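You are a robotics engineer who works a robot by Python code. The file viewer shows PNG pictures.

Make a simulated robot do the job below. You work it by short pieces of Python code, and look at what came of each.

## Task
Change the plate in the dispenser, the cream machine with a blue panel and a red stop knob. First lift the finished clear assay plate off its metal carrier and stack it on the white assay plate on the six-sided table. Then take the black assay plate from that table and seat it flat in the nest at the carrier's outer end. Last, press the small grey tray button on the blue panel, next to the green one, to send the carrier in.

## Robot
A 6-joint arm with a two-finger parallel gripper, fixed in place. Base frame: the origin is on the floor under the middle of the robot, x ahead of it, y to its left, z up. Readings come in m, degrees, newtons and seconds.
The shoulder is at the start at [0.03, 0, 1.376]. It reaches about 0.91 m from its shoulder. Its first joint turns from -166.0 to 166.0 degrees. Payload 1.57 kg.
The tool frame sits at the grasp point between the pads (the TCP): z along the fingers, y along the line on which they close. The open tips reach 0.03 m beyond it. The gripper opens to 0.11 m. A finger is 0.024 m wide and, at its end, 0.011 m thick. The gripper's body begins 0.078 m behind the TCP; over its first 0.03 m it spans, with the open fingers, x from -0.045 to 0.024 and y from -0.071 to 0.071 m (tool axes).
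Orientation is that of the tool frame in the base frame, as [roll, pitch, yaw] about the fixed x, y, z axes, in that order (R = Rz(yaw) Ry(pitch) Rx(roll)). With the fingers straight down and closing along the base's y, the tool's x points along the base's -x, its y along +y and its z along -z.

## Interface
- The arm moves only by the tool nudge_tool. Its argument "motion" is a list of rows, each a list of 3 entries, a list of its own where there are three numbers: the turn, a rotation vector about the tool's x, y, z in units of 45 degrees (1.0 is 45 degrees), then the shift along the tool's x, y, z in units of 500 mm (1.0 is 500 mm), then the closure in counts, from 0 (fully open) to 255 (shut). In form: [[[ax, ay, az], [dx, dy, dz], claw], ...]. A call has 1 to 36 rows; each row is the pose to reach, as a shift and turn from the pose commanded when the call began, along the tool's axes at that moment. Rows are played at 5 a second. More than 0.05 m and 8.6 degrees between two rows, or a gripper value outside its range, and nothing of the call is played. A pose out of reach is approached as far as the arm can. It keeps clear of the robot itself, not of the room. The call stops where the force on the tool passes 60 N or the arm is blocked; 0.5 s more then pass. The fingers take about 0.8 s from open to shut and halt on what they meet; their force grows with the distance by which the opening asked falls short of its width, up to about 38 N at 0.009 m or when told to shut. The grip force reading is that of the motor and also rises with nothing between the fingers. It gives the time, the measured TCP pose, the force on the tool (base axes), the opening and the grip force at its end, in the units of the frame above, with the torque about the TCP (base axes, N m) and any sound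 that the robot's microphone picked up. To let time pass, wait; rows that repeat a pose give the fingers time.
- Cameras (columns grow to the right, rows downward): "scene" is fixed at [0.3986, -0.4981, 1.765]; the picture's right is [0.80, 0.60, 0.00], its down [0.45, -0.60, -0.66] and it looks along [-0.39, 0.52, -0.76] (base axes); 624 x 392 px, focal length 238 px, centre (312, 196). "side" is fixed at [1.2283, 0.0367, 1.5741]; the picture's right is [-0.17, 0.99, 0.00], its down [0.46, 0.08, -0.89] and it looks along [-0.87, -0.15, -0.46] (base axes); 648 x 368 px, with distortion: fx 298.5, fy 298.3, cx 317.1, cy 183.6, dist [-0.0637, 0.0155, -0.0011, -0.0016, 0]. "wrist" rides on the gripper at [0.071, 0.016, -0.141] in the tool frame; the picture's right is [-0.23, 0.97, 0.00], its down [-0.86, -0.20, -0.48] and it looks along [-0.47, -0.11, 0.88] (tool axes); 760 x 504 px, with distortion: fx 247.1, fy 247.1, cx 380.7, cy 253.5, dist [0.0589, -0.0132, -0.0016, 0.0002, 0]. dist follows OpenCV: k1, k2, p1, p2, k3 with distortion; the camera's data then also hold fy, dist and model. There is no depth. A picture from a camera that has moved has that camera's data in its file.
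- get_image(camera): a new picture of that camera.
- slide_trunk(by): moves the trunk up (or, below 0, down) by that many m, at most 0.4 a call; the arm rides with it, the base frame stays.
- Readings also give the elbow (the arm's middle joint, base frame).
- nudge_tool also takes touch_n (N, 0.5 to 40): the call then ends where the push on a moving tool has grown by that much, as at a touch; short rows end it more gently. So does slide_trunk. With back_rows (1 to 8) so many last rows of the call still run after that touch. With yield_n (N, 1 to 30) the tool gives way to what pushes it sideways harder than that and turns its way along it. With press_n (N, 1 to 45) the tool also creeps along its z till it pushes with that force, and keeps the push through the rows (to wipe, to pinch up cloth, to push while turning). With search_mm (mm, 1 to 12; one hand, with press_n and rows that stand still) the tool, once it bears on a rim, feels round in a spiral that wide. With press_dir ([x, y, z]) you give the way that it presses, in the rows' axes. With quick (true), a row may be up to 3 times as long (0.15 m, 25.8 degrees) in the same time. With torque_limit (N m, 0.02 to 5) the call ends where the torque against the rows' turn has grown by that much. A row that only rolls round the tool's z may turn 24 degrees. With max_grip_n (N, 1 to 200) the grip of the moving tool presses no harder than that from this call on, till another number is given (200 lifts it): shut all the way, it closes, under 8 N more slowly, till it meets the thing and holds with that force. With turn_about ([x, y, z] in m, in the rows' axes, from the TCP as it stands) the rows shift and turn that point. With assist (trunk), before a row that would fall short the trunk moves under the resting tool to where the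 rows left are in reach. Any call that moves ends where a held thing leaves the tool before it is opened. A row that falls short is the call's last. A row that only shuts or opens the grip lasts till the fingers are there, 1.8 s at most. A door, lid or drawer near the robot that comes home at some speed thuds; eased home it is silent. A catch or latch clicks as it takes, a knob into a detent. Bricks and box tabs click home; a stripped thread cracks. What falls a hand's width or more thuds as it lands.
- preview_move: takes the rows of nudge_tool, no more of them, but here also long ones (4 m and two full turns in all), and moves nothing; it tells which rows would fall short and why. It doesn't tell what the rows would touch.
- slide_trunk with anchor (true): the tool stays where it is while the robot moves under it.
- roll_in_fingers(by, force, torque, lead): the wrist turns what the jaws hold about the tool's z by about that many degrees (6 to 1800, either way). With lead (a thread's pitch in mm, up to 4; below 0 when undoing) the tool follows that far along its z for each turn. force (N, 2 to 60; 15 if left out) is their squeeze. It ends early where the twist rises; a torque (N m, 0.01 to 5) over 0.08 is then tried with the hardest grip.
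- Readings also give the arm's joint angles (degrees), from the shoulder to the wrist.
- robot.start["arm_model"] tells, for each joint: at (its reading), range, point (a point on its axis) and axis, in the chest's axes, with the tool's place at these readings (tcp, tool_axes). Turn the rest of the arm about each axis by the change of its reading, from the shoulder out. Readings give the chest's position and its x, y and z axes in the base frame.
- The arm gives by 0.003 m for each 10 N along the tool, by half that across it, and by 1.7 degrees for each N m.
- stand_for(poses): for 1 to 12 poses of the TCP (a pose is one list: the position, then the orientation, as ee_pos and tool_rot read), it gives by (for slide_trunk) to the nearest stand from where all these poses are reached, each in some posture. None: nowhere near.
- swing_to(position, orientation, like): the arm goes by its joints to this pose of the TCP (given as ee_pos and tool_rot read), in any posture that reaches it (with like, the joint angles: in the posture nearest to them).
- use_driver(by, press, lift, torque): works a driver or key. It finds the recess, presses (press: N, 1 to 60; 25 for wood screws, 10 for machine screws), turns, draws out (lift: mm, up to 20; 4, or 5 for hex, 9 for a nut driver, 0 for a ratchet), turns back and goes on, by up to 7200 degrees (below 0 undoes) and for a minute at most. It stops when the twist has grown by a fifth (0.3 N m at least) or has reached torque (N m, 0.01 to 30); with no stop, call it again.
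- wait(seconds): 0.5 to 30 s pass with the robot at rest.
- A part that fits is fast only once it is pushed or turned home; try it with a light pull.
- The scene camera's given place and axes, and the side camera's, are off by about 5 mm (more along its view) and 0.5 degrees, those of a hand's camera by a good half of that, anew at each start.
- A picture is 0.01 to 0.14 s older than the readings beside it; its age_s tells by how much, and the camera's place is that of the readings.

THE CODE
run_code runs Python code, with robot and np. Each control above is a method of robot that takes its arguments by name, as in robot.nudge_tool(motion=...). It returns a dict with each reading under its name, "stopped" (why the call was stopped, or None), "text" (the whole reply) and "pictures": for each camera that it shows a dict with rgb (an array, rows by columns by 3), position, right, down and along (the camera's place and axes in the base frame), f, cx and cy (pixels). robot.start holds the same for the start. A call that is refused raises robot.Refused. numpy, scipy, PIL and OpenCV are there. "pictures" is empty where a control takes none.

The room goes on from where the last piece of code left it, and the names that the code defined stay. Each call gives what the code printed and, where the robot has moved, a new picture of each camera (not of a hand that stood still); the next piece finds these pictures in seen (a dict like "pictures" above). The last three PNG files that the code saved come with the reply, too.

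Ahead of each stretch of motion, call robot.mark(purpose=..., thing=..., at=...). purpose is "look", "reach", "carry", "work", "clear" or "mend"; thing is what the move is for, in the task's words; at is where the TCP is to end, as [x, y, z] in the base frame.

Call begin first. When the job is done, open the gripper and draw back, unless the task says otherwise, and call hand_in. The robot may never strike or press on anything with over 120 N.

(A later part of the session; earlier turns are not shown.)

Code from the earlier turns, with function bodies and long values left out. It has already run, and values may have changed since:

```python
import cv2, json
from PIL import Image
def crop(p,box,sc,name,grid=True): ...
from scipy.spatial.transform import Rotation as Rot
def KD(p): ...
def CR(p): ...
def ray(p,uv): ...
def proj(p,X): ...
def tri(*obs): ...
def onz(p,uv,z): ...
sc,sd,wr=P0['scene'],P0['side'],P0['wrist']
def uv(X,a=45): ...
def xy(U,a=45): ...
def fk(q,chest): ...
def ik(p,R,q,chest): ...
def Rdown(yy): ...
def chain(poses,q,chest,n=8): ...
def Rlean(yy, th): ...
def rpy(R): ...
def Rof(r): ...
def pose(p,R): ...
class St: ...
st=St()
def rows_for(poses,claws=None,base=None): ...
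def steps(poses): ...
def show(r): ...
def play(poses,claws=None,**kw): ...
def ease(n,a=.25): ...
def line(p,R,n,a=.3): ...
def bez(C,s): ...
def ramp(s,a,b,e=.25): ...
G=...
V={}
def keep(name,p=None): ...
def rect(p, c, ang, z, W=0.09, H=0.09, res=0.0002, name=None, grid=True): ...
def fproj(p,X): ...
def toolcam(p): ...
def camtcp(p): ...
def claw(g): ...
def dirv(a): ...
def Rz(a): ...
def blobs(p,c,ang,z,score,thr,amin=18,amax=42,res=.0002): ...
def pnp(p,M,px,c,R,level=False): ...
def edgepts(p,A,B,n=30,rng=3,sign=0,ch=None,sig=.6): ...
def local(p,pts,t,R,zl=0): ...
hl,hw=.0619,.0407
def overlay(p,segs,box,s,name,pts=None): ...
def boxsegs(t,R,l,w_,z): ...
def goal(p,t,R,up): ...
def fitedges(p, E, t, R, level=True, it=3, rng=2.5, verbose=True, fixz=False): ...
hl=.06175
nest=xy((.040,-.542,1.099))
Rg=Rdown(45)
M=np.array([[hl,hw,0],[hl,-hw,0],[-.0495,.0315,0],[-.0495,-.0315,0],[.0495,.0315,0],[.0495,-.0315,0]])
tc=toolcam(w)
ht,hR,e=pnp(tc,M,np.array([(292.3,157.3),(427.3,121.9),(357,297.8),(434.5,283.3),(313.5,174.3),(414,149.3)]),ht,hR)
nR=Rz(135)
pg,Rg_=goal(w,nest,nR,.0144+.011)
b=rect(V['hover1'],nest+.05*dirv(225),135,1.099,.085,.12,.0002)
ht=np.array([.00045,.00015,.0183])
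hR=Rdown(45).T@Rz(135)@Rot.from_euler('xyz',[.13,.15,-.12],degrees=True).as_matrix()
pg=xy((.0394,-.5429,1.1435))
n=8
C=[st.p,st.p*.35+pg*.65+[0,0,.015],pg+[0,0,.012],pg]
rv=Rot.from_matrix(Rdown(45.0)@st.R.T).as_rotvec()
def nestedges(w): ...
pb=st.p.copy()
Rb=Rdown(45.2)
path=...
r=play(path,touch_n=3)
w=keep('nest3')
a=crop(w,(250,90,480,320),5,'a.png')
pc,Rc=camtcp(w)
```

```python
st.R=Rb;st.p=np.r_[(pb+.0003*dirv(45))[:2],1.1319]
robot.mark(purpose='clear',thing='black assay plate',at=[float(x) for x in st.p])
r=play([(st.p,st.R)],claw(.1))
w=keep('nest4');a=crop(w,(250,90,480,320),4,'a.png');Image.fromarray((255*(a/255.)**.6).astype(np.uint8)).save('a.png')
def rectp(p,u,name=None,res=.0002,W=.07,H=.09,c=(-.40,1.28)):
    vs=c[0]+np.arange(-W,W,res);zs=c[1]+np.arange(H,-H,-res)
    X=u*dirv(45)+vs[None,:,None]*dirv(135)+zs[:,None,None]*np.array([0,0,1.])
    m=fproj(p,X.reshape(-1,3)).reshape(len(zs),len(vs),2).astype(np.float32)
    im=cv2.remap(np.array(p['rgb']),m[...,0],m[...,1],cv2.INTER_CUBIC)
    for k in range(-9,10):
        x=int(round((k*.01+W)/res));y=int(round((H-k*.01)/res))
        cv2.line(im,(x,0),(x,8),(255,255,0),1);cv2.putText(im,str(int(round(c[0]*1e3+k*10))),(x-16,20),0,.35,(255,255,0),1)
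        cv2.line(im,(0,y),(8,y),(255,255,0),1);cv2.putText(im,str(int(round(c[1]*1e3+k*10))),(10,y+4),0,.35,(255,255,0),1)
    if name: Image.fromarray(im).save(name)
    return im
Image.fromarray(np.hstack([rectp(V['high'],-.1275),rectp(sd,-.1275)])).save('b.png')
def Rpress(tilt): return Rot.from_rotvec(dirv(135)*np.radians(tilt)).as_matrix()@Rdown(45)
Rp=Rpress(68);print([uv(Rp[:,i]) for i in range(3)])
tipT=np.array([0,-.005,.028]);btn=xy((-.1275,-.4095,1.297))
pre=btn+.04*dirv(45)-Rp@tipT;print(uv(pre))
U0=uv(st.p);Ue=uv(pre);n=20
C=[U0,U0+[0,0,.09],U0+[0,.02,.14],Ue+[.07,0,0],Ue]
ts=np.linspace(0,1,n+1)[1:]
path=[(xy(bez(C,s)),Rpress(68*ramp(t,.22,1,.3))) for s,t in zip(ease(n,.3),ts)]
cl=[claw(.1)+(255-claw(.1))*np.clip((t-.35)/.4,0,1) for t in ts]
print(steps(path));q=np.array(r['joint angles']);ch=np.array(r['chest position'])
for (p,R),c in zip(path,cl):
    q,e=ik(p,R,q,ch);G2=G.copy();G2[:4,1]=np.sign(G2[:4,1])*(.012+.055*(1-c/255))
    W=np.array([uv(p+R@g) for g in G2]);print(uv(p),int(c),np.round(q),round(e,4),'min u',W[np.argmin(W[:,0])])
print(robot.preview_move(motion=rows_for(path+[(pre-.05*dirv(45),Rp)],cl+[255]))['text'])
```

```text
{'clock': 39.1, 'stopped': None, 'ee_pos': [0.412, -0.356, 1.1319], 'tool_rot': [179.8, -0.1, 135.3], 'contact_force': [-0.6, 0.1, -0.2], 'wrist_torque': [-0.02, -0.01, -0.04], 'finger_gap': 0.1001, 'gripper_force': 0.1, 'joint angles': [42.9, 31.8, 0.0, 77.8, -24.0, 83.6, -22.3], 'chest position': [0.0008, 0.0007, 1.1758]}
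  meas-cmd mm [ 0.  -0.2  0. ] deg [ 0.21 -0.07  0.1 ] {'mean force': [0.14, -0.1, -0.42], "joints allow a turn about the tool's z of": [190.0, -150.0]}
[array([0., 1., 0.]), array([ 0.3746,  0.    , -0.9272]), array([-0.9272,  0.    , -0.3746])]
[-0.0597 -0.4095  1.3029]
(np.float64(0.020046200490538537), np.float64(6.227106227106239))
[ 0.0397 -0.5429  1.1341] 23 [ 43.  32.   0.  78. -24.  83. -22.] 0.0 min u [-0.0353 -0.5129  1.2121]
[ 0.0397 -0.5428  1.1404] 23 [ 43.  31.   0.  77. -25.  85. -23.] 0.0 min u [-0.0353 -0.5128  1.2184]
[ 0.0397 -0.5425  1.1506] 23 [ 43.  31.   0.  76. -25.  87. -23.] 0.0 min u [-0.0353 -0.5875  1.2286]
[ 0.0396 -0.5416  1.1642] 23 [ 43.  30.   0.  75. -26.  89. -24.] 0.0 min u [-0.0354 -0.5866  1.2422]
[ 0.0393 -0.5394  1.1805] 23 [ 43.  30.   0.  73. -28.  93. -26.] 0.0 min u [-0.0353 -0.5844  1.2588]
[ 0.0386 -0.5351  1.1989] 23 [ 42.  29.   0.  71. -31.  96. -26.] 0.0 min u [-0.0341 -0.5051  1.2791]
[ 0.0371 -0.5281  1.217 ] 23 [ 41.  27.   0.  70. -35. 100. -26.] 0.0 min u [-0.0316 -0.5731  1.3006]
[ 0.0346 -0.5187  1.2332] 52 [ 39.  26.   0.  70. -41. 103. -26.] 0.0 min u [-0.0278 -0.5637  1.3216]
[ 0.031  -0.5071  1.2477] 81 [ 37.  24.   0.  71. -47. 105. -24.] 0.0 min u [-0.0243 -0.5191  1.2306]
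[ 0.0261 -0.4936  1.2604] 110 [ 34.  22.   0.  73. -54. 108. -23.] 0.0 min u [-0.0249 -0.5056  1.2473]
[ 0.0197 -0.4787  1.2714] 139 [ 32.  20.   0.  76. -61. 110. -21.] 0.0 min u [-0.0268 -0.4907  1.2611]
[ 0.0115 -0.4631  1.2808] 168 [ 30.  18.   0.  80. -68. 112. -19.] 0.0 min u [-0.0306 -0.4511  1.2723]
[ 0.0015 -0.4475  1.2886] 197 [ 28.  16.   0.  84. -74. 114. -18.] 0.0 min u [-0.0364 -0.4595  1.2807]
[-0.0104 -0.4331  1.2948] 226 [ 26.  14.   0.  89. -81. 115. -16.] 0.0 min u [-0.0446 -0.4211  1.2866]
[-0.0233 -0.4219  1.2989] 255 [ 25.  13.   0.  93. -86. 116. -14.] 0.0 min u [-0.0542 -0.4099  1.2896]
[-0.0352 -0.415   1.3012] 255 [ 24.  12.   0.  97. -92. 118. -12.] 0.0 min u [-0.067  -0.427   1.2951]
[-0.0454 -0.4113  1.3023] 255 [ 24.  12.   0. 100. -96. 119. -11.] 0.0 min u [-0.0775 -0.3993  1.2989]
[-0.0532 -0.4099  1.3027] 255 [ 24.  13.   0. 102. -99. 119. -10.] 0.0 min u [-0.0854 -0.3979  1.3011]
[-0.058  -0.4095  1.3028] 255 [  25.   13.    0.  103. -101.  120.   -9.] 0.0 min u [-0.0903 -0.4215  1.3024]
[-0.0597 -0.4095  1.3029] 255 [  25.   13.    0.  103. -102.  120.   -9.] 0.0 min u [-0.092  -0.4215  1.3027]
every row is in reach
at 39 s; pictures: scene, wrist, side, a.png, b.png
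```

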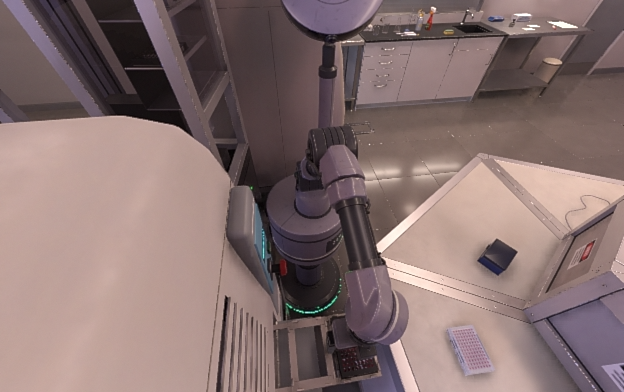

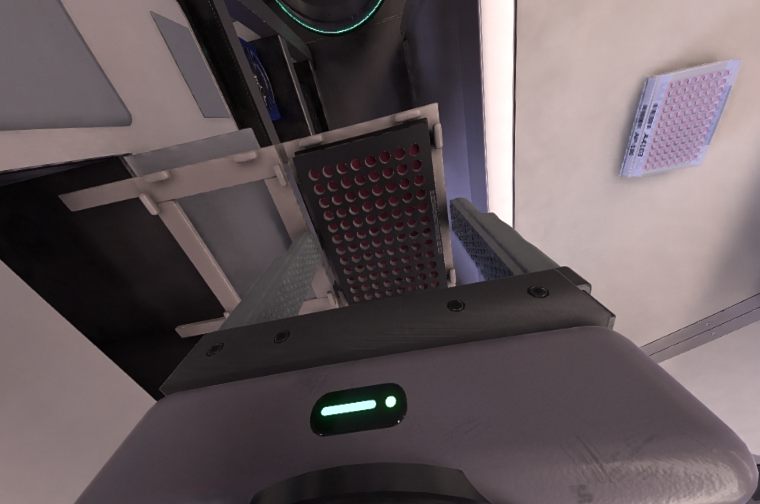

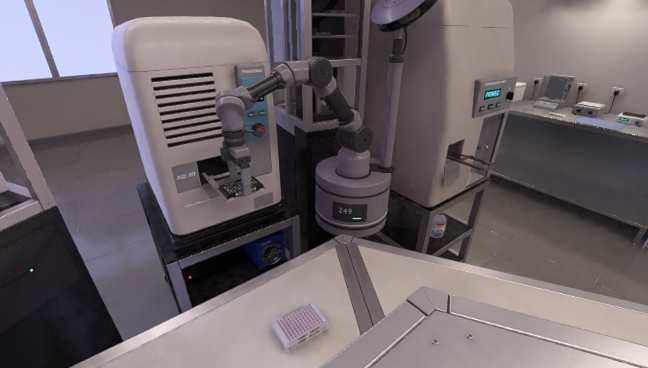

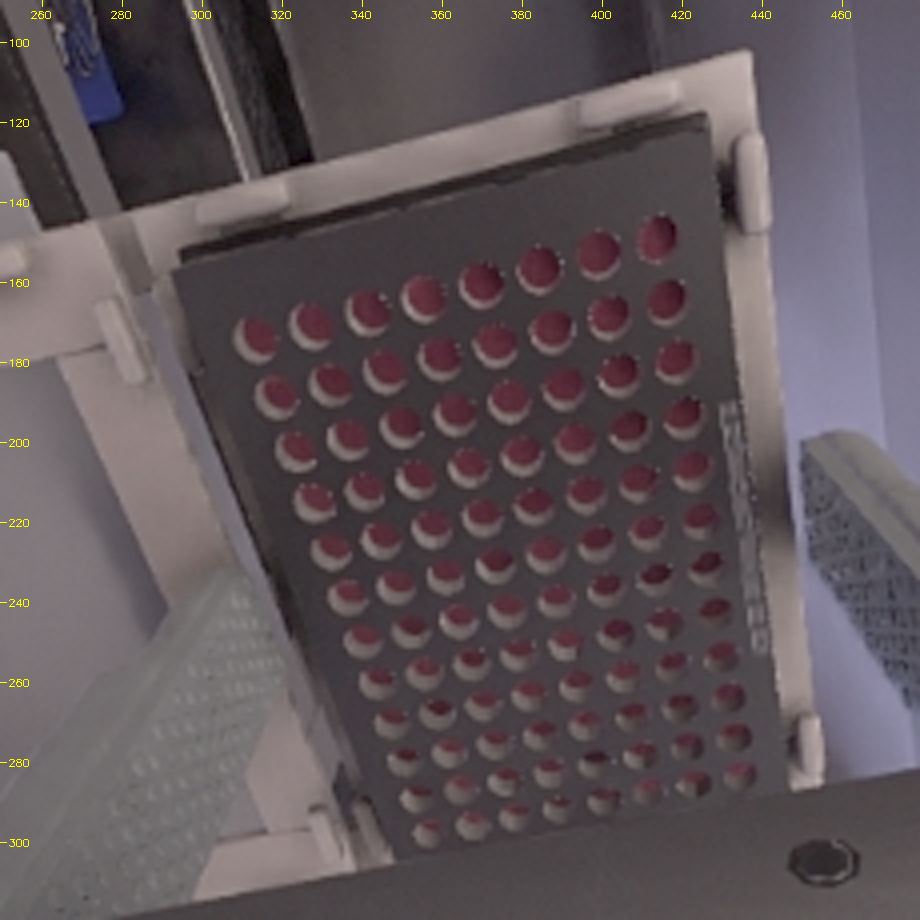

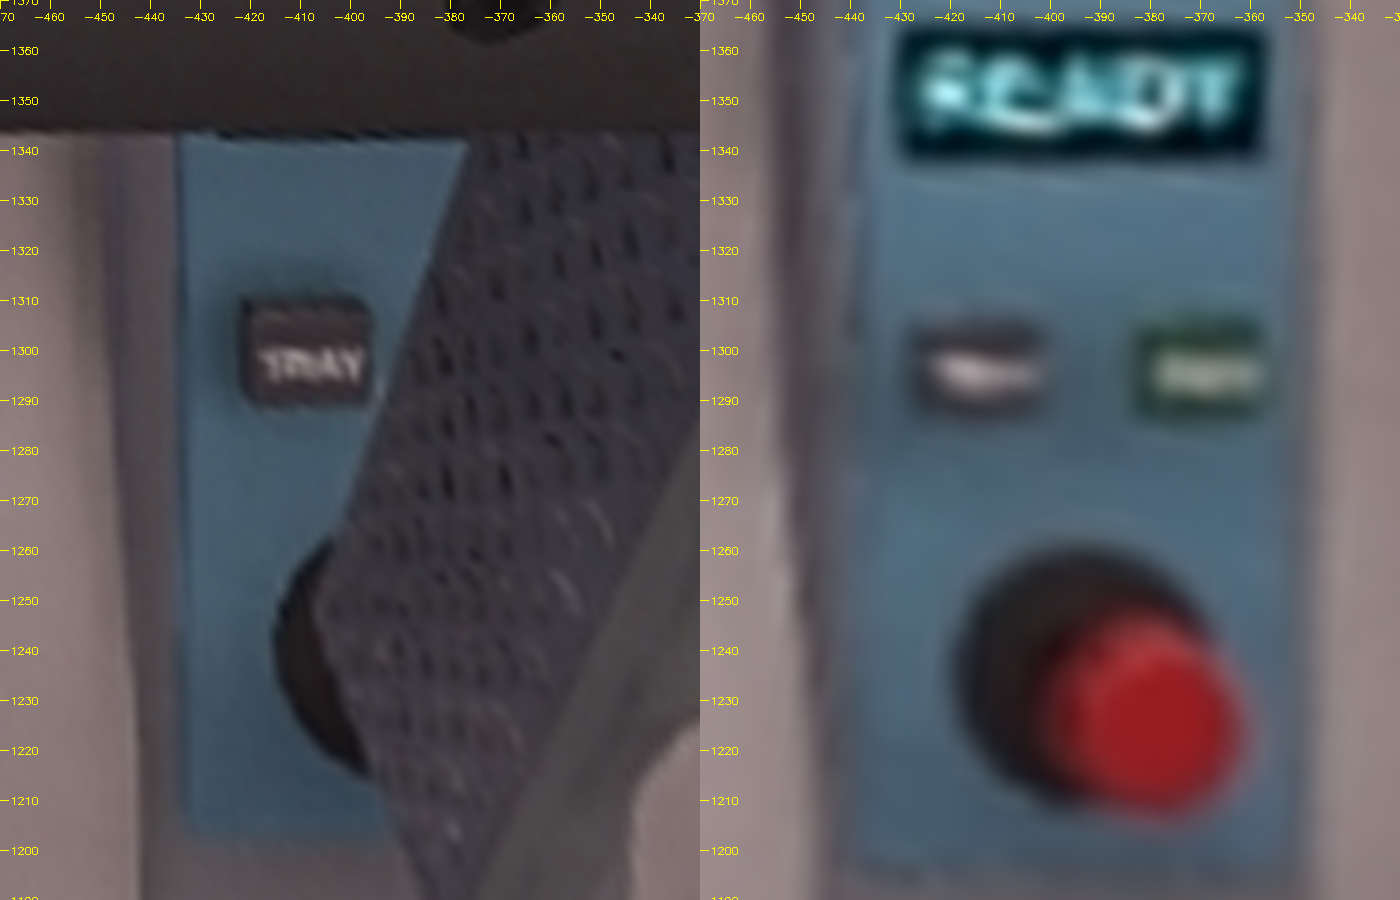

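```python
robot.mark(purpose='reach',thing='grey tray button',at=[float(x) for x in pre])
r=play(path,cl)
w=keep('btn1');crop(w,(290,130,500,310),5,'a.png')
Image.fromarray(np.hstack([rectp(w,-.1275),rectp(w,-.1345)])).save('b.png')
h=robot.get_image(camera='scene')['pictures']['scene'];g=robot.get_image(camera='side')['pictures']['side']
Image.fromarray(np.hstack([rect(h,nest,45,1.099),crop(g,(200,140,275,215),12,'c.png')])).save('c.png')
```

```text
{'clock': 43.6, 'stopped': None, 'ee_pos': [0.2452, -0.3308, 1.3048], 'tool_rot': [-112.3, -0.1, 135.0], 'contact_force': [-0.1, 0.4, 0.0], 'wrist_torque': [-0.03, 0.03, 0.02], 'finger_gap': 0.0165, 'gripper_force': 0.0, 'joint angles': [24.6, 12.8, 0.0, 102.9, -101.9, 120.2, -9.5], 'chest position': [0.0008, 0.0007, 1.1758]}
  meas-cmd mm [-2.2  1.   1.9] deg [ 0.28 -0.14 -0.  ] {"joints allow a turn about the tool's z of": [180.0, -160.0]}
at 44 s; pictures: scene, wrist, side, a.png, b.png, c.png
```

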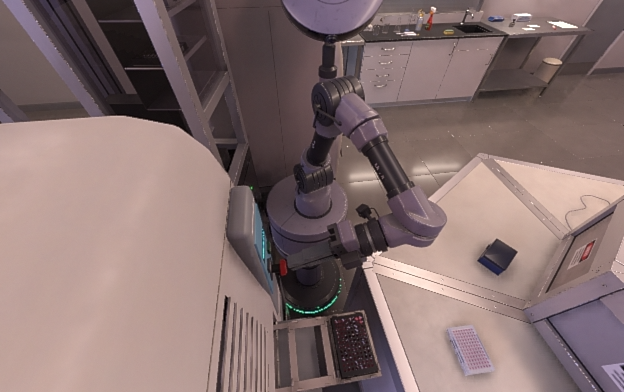

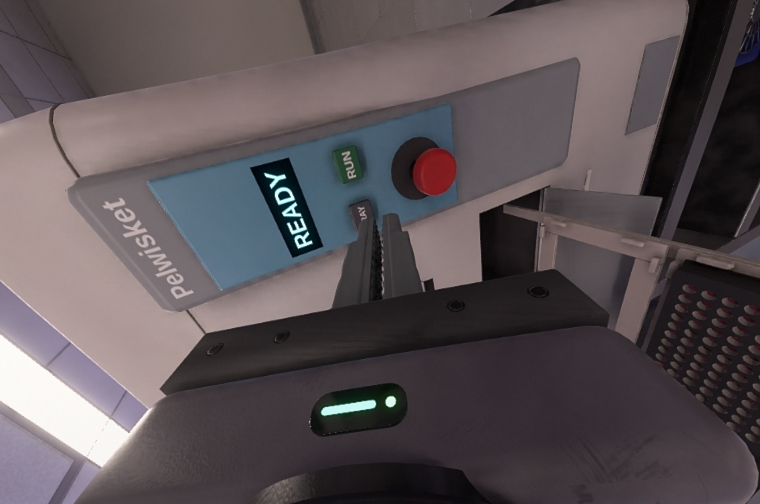

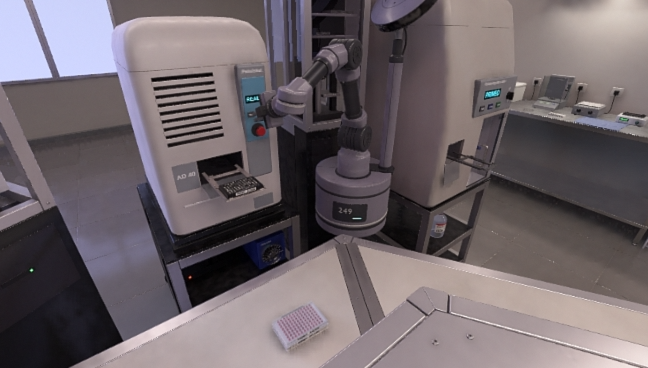

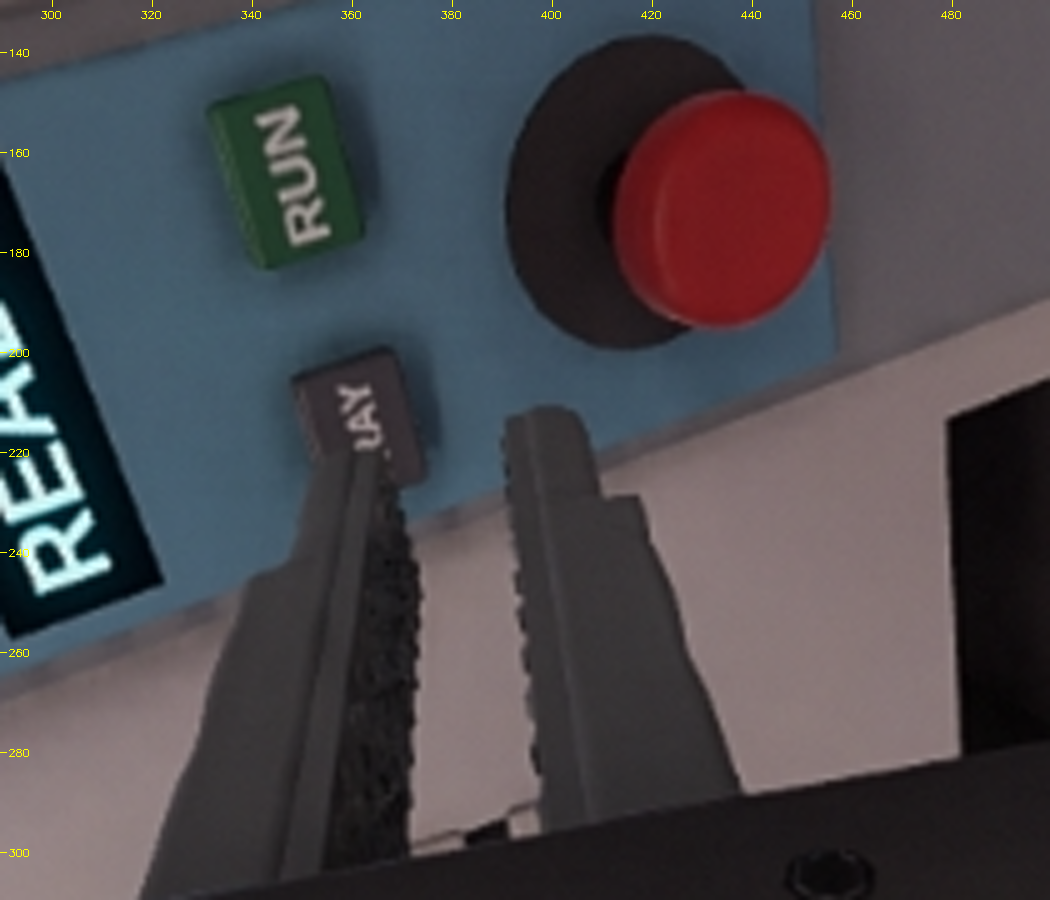

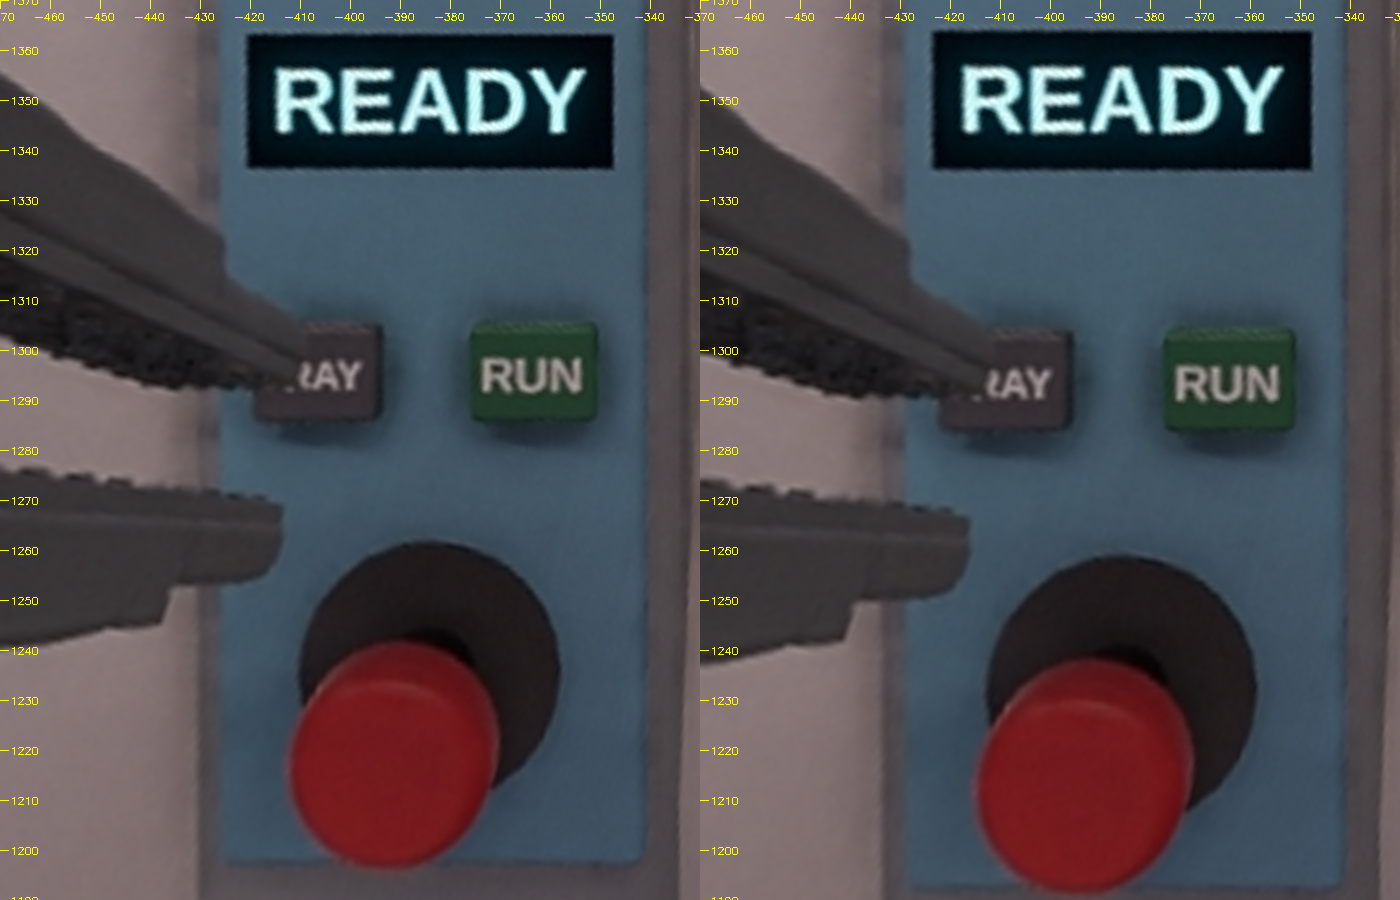

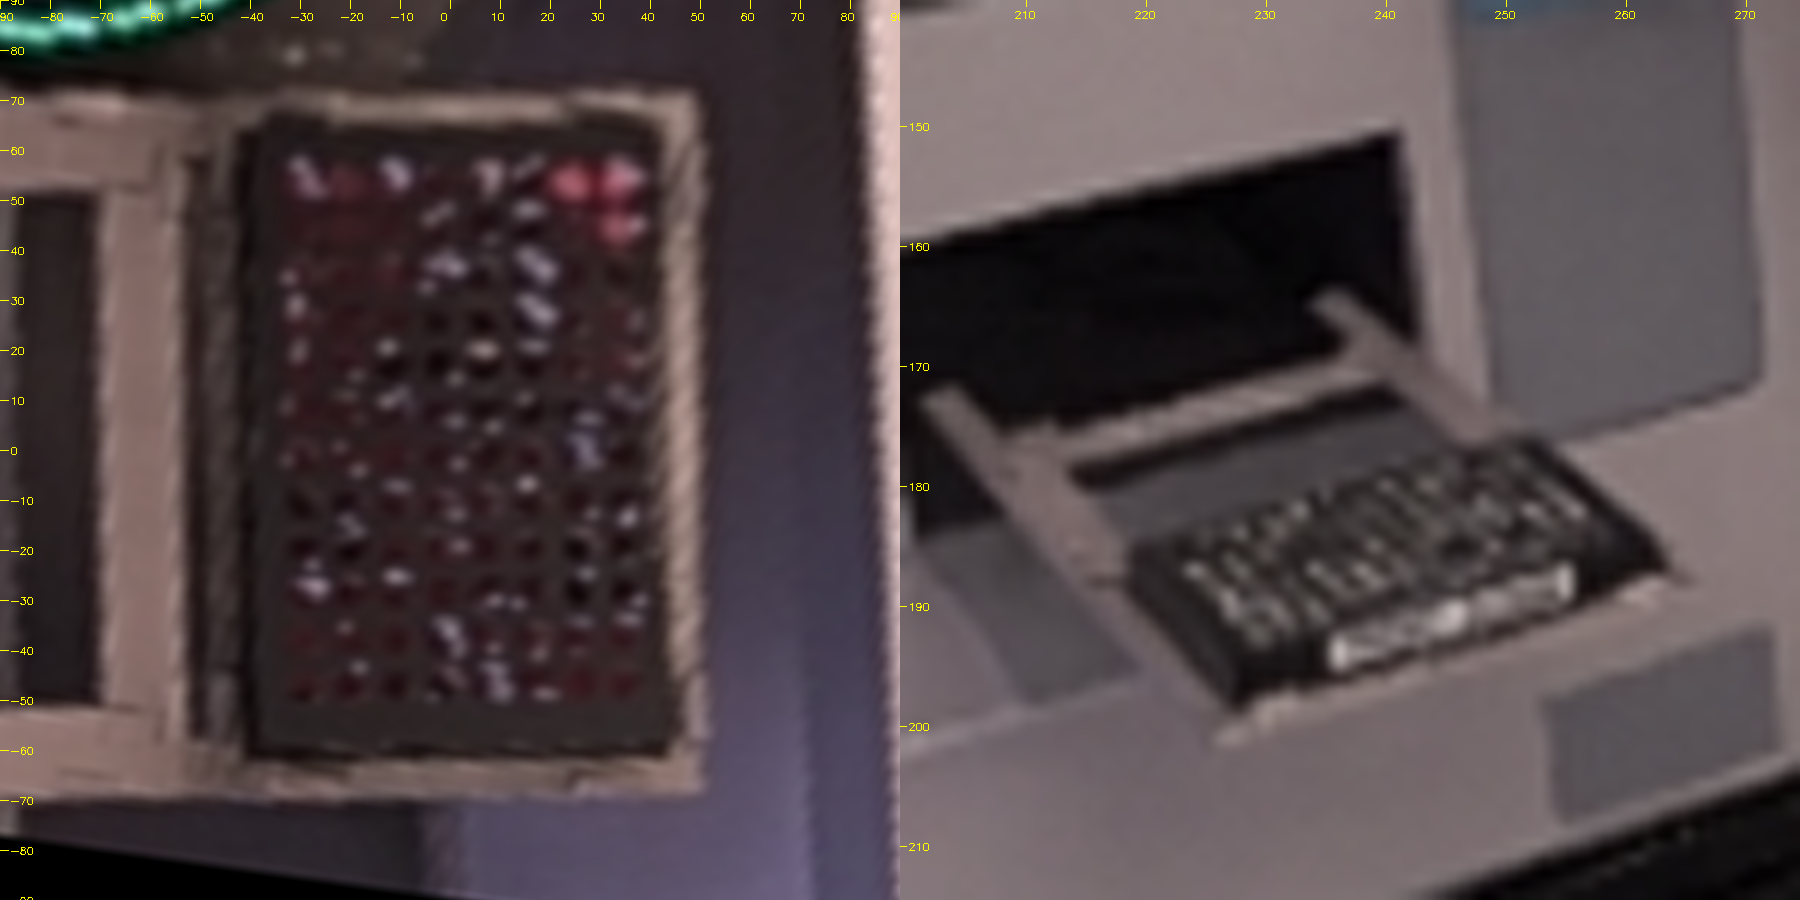

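```python
w2=robot.get_image(camera='wrist');print({k:w2.get(k) for k in('ee_pos','finger_gap','clock')});w2=w2['pictures']['wrist']
pc,Rc=camtcp(w);btn=xy((-.1275,-.4065,1.2962));tipT=np.array([.001,-.006,.027])
d=btn-(pc+Rc@tipT);print('to button (u,v,z) mm',uv(d)*1e3)
assert abs(uv(d)[1])<.005 and abs(uv(d)[2])<.007 and -.045<uv(d)[0]<-.033
touch=st.p+d;U=dirv(45)
robot.mark(purpose='work',thing='grey tray button',at=[float(x) for x in touch-.003*U])
r=play(line(touch+.008*U,Rp,4,.35),255)
w=keep('btn2');crop(w,(300,140,480,290),5,'a.png')
assert r['stopped'] is None and r['finger_gap']<.004
p1=st.p.copy()
path=[(p1-x*U,Rp) for x in [.003,.0055,.0075,.009,.0105,.012,.0135,.015,.0165,.018]]+[(p1+x*U,Rp) for x in[.001,.016,.026,.03]]
r=play(path,255,touch_n=7,back_rows=4);print(r['text']);print(uv(np.array(r['ee_pos'])-touch))
```

```text
{'ee_pos': None, 'finger_gap': None, 'clock': None}
to button (u,v,z) mm [-39.7898   0.7899  -3.85  ]
{'clock': 45.1, 'stopped': None, 'ee_pos': [0.2244, -0.352, 1.3005], 'tool_rot': [-112.3, -0.1, 135.0], 'contact_force': [-0.1, 1.0, 0.1], 'wrist_torque': [0.0, 0.04, 0.03], 'finger_gap': 0.0001, 'gripper_force': 16.9, 'joint angles': [28.6, 11.6, 0.0, 105.5, -100.6, 114.5, -6.8], 'chest position': [0.0008, 0.0007, 1.1758]}
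  meas-cmd mm [0.1 1.7 1.5] deg [ 0.28 -0.14 -0.  ] {"joints allow a turn about the tool's z of": [170.0, -160.0]}
{'clock': 48.2, 'stopped': None, 'ee_pos': [0.2511, -0.3277, 1.301], 'tool_rot': [-112.4, -0.2, 135.1], 'contact_force': [-0.1, -0.9, 0.0], 'wrist_torque': [0.01, 0.01, 0.0], 'finger_gap': 0.0001, 'gripper_force': 17.2, 'joint angles': [23.9, 13.5, 0.0, 102.7, -101.8, 120.6, -8.9], 'chest position': [0.0011, 0.0006, 1.1758]}
  meas-cmd mm [5.6 4.8 2. ] deg [ 0.42 -0.14  0.1 ] {"joints allow a turn about the tool's z of": [180.0, -160.0], 'a touch in row 8; it went on from row 11': '', 'heard': 'click'}
clock: 48.2
ee_pos: [0.2511, -0.3277, 1.301]
tool_rot: [-112.4, -0.2, 135.1]
contact_force: [-0.1, -0.9, 0.0]
wrist_torque: [0.01, 0.01, 0.0]
finger_gap: 0.0001
gripper_force: 17.2
joint angles: [23.9, 13.5, 0.0, 102.7, -101.8, 120.6, -8.9]
elbow: [0.1332, -0.0496, 1.5005]
joints allow a turn about the tool's z of: [180.0, -160.0]
a touch in row 8; it went on from row 11
trunk travel left (down, up): [-0.169, 0.421]
chest position: [0.0011, 0.0006, 1.1758]
chest axes: [[1.0, 0.0, -0.0003], [0.0, 1.0, 0.0001], [0.0003, -0.0001, 1.0]]
heard: click
[ 0.0453 -0.0006  0.002 ]
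at 48 s; pictures: scene, wrist, side, a.png
```

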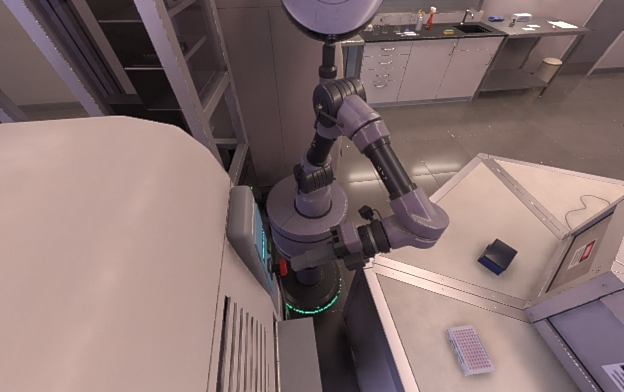

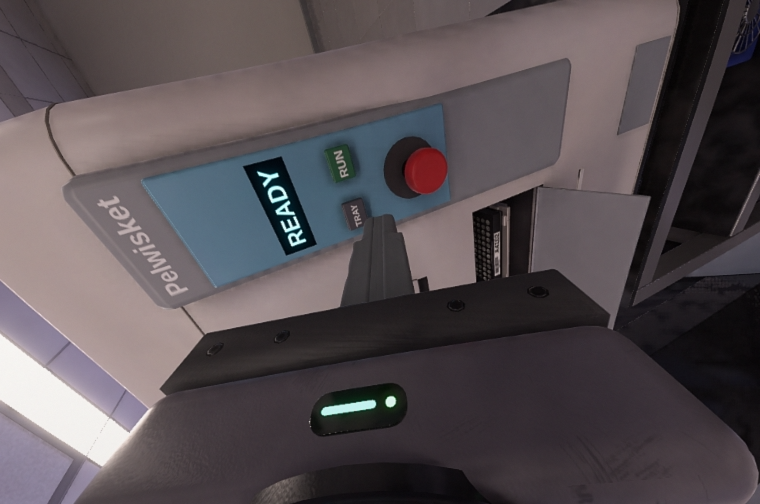

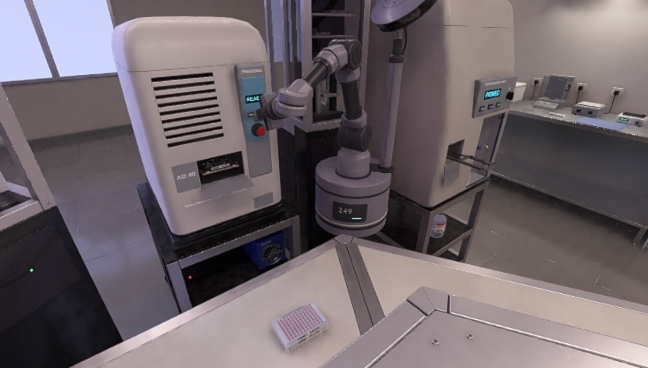

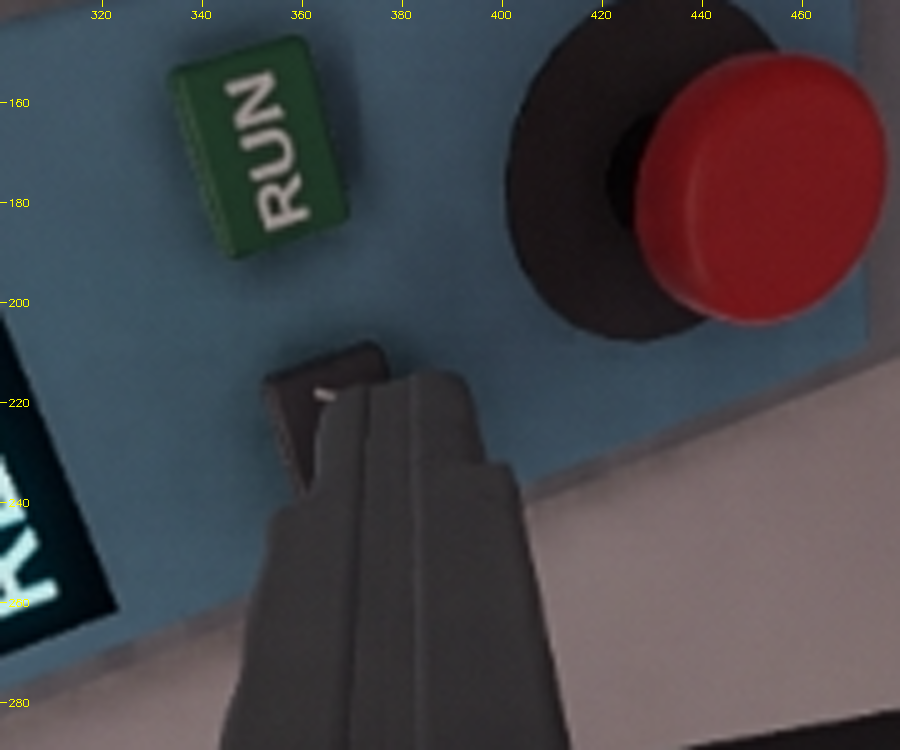

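```python
st.p=np.array(r['ee_pos'])-[0,.001,.0015]
pe=st.p+.08*U+[0,0,.02];path=line(pe,Rpress(58),8,.4);cl=[255,230,180,120,60,0,0,0]
pv=robot.preview_move(motion=rows_for(path,cl))['text'];print(pv)
if pv.startswith('every row'):
    robot.mark(purpose='clear',thing='grey tray button',at=[float(x) for x in pe])
    r=play(path,cl)
w=keep('end');g=robot.get_image(camera='side')['pictures']['side'];h=robot.get_image(camera='scene')['pictures']['scene']
crop(g,(170,55,300,220),6,'a.png');crop(w,(380,140,640,340),4,'b.png')
Image.fromarray(np.hstack([crop(g,(260,285,340,360),10,'c.png'),crop(h,(435,312,510,387),10,'c.png')])).save('c.png')
```

```text
every row is in reach
{'clock': 51.3, 'stopped': None, 'ee_pos': [0.3079, -0.2701, 1.3225], 'tool_rot': [-121.9, -0.1, 135.0], 'contact_force': [-0.7, 1.3, -0.2], 'wrist_torque': [0.02, 0.01, 0.0], 'finger_gap': 0.11, 'gripper_force': 0.1, 'joint angles': [16.5, 15.3, 0.0, 89.7, -98.9, 132.3, -19.8], 'chest position': [0.0006, 0.0007, 1.1758]}
  meas-cmd mm [0.2 2.  3. ] deg [0.   0.14 0.  ] {"joints allow a turn about the tool's z of": [190.0, -150.0]}
at 51 s; pictures: scene, wrist, side, a.png, b.png, c.png
```

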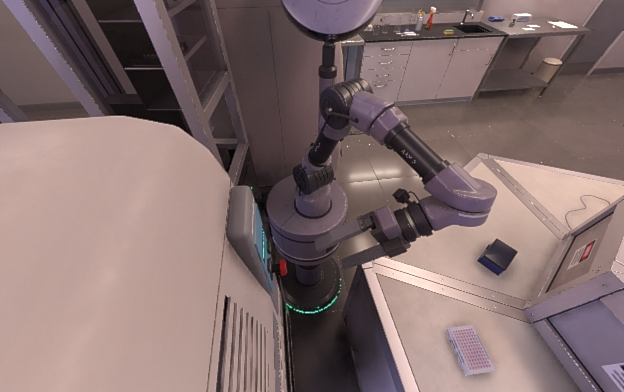

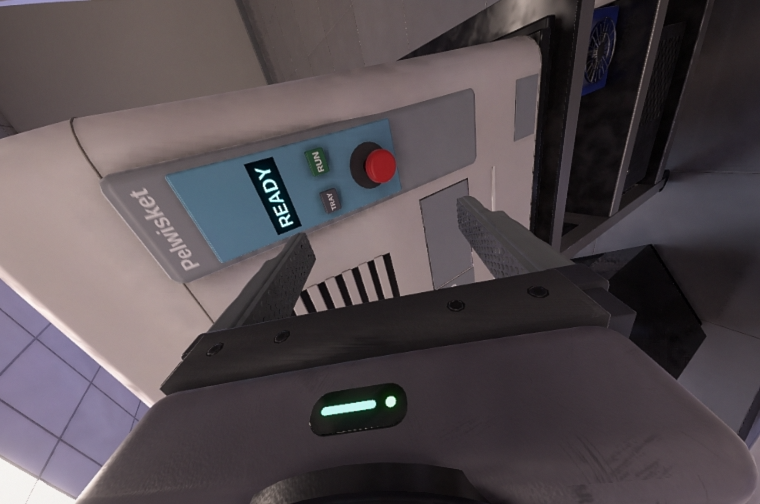

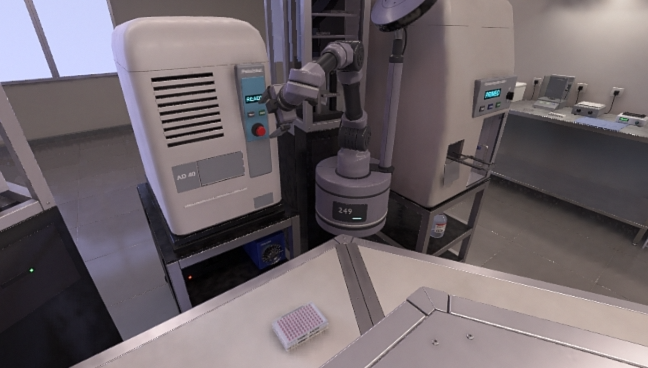

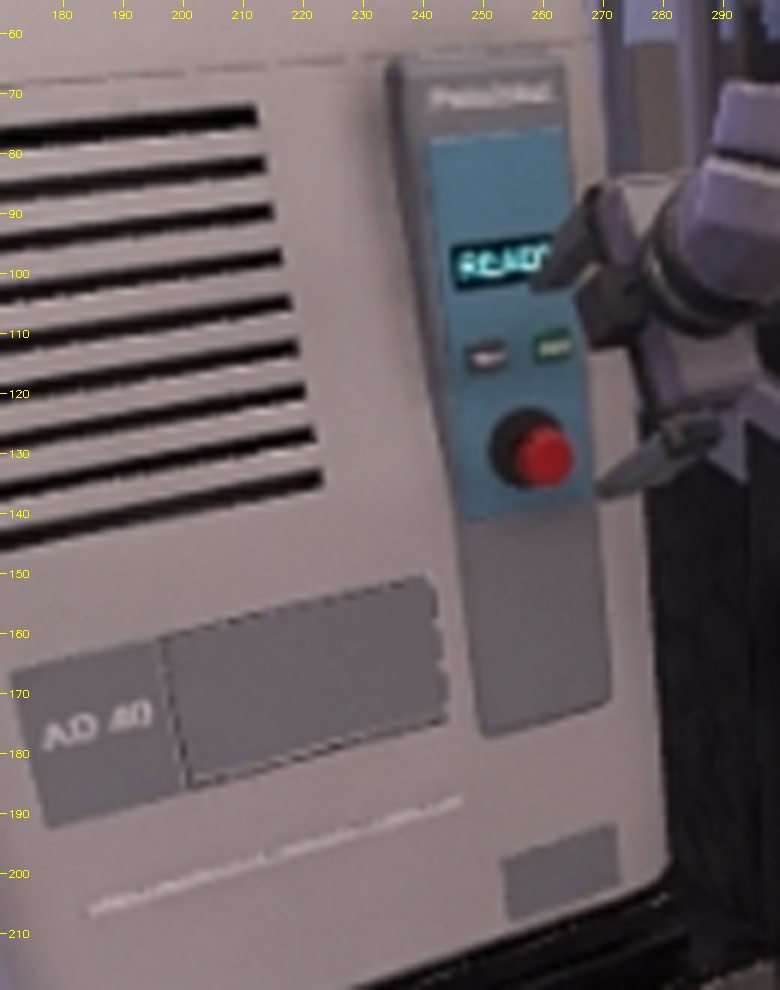

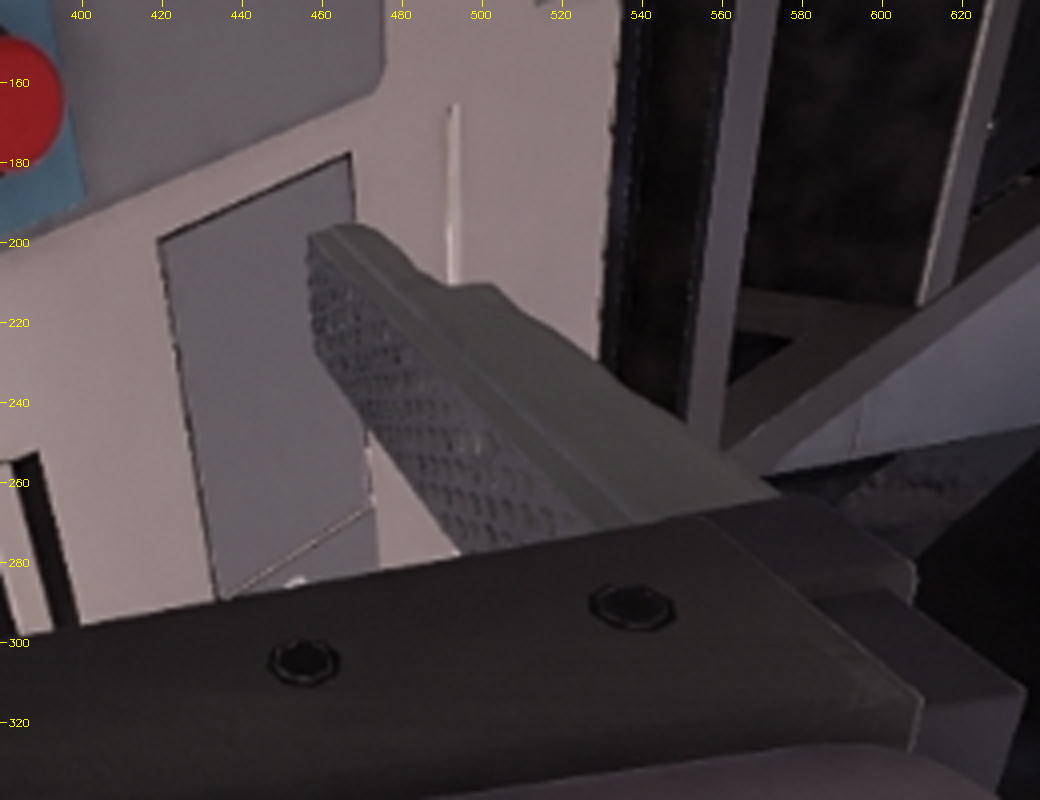

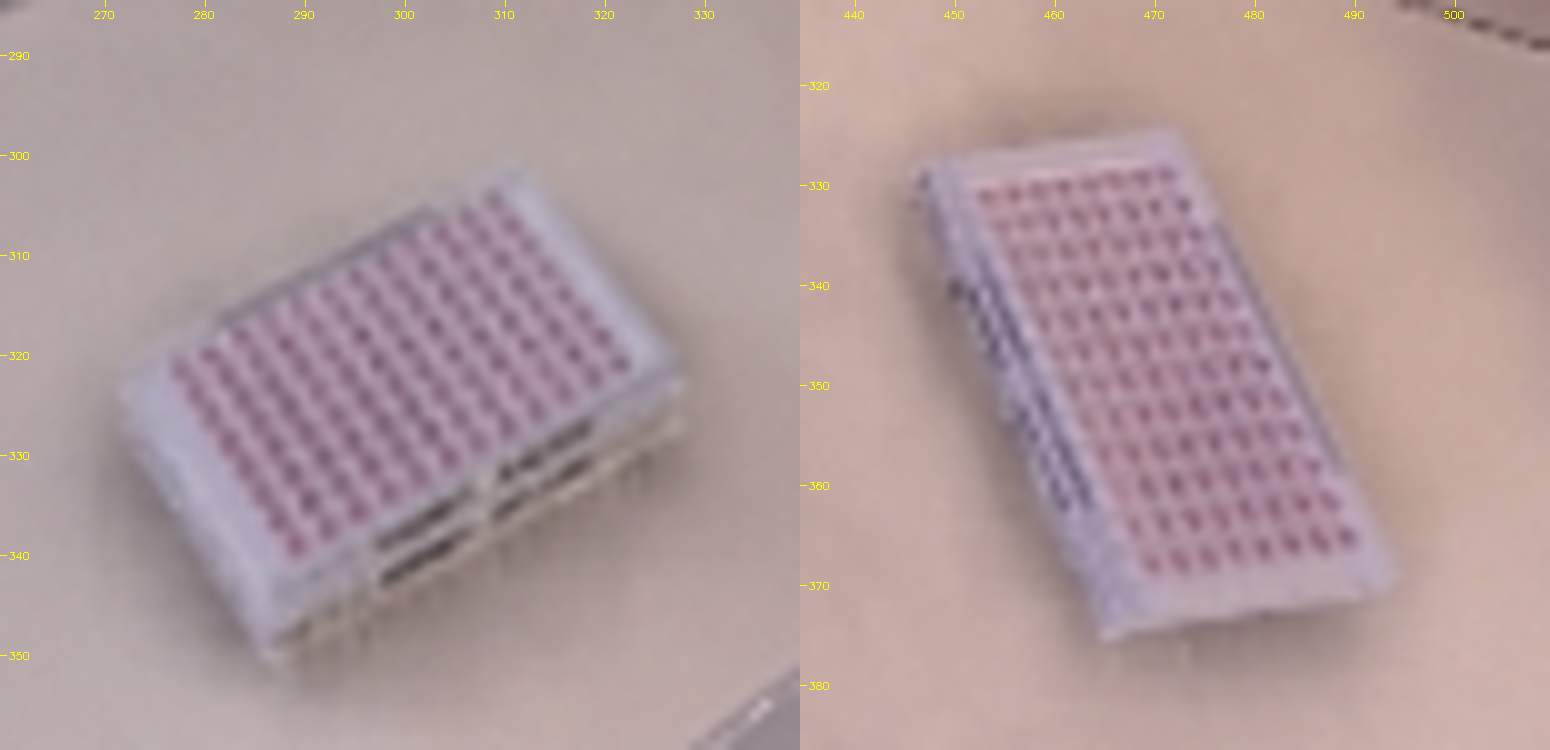

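Request:
hand_in()

```text
Handed in.
```

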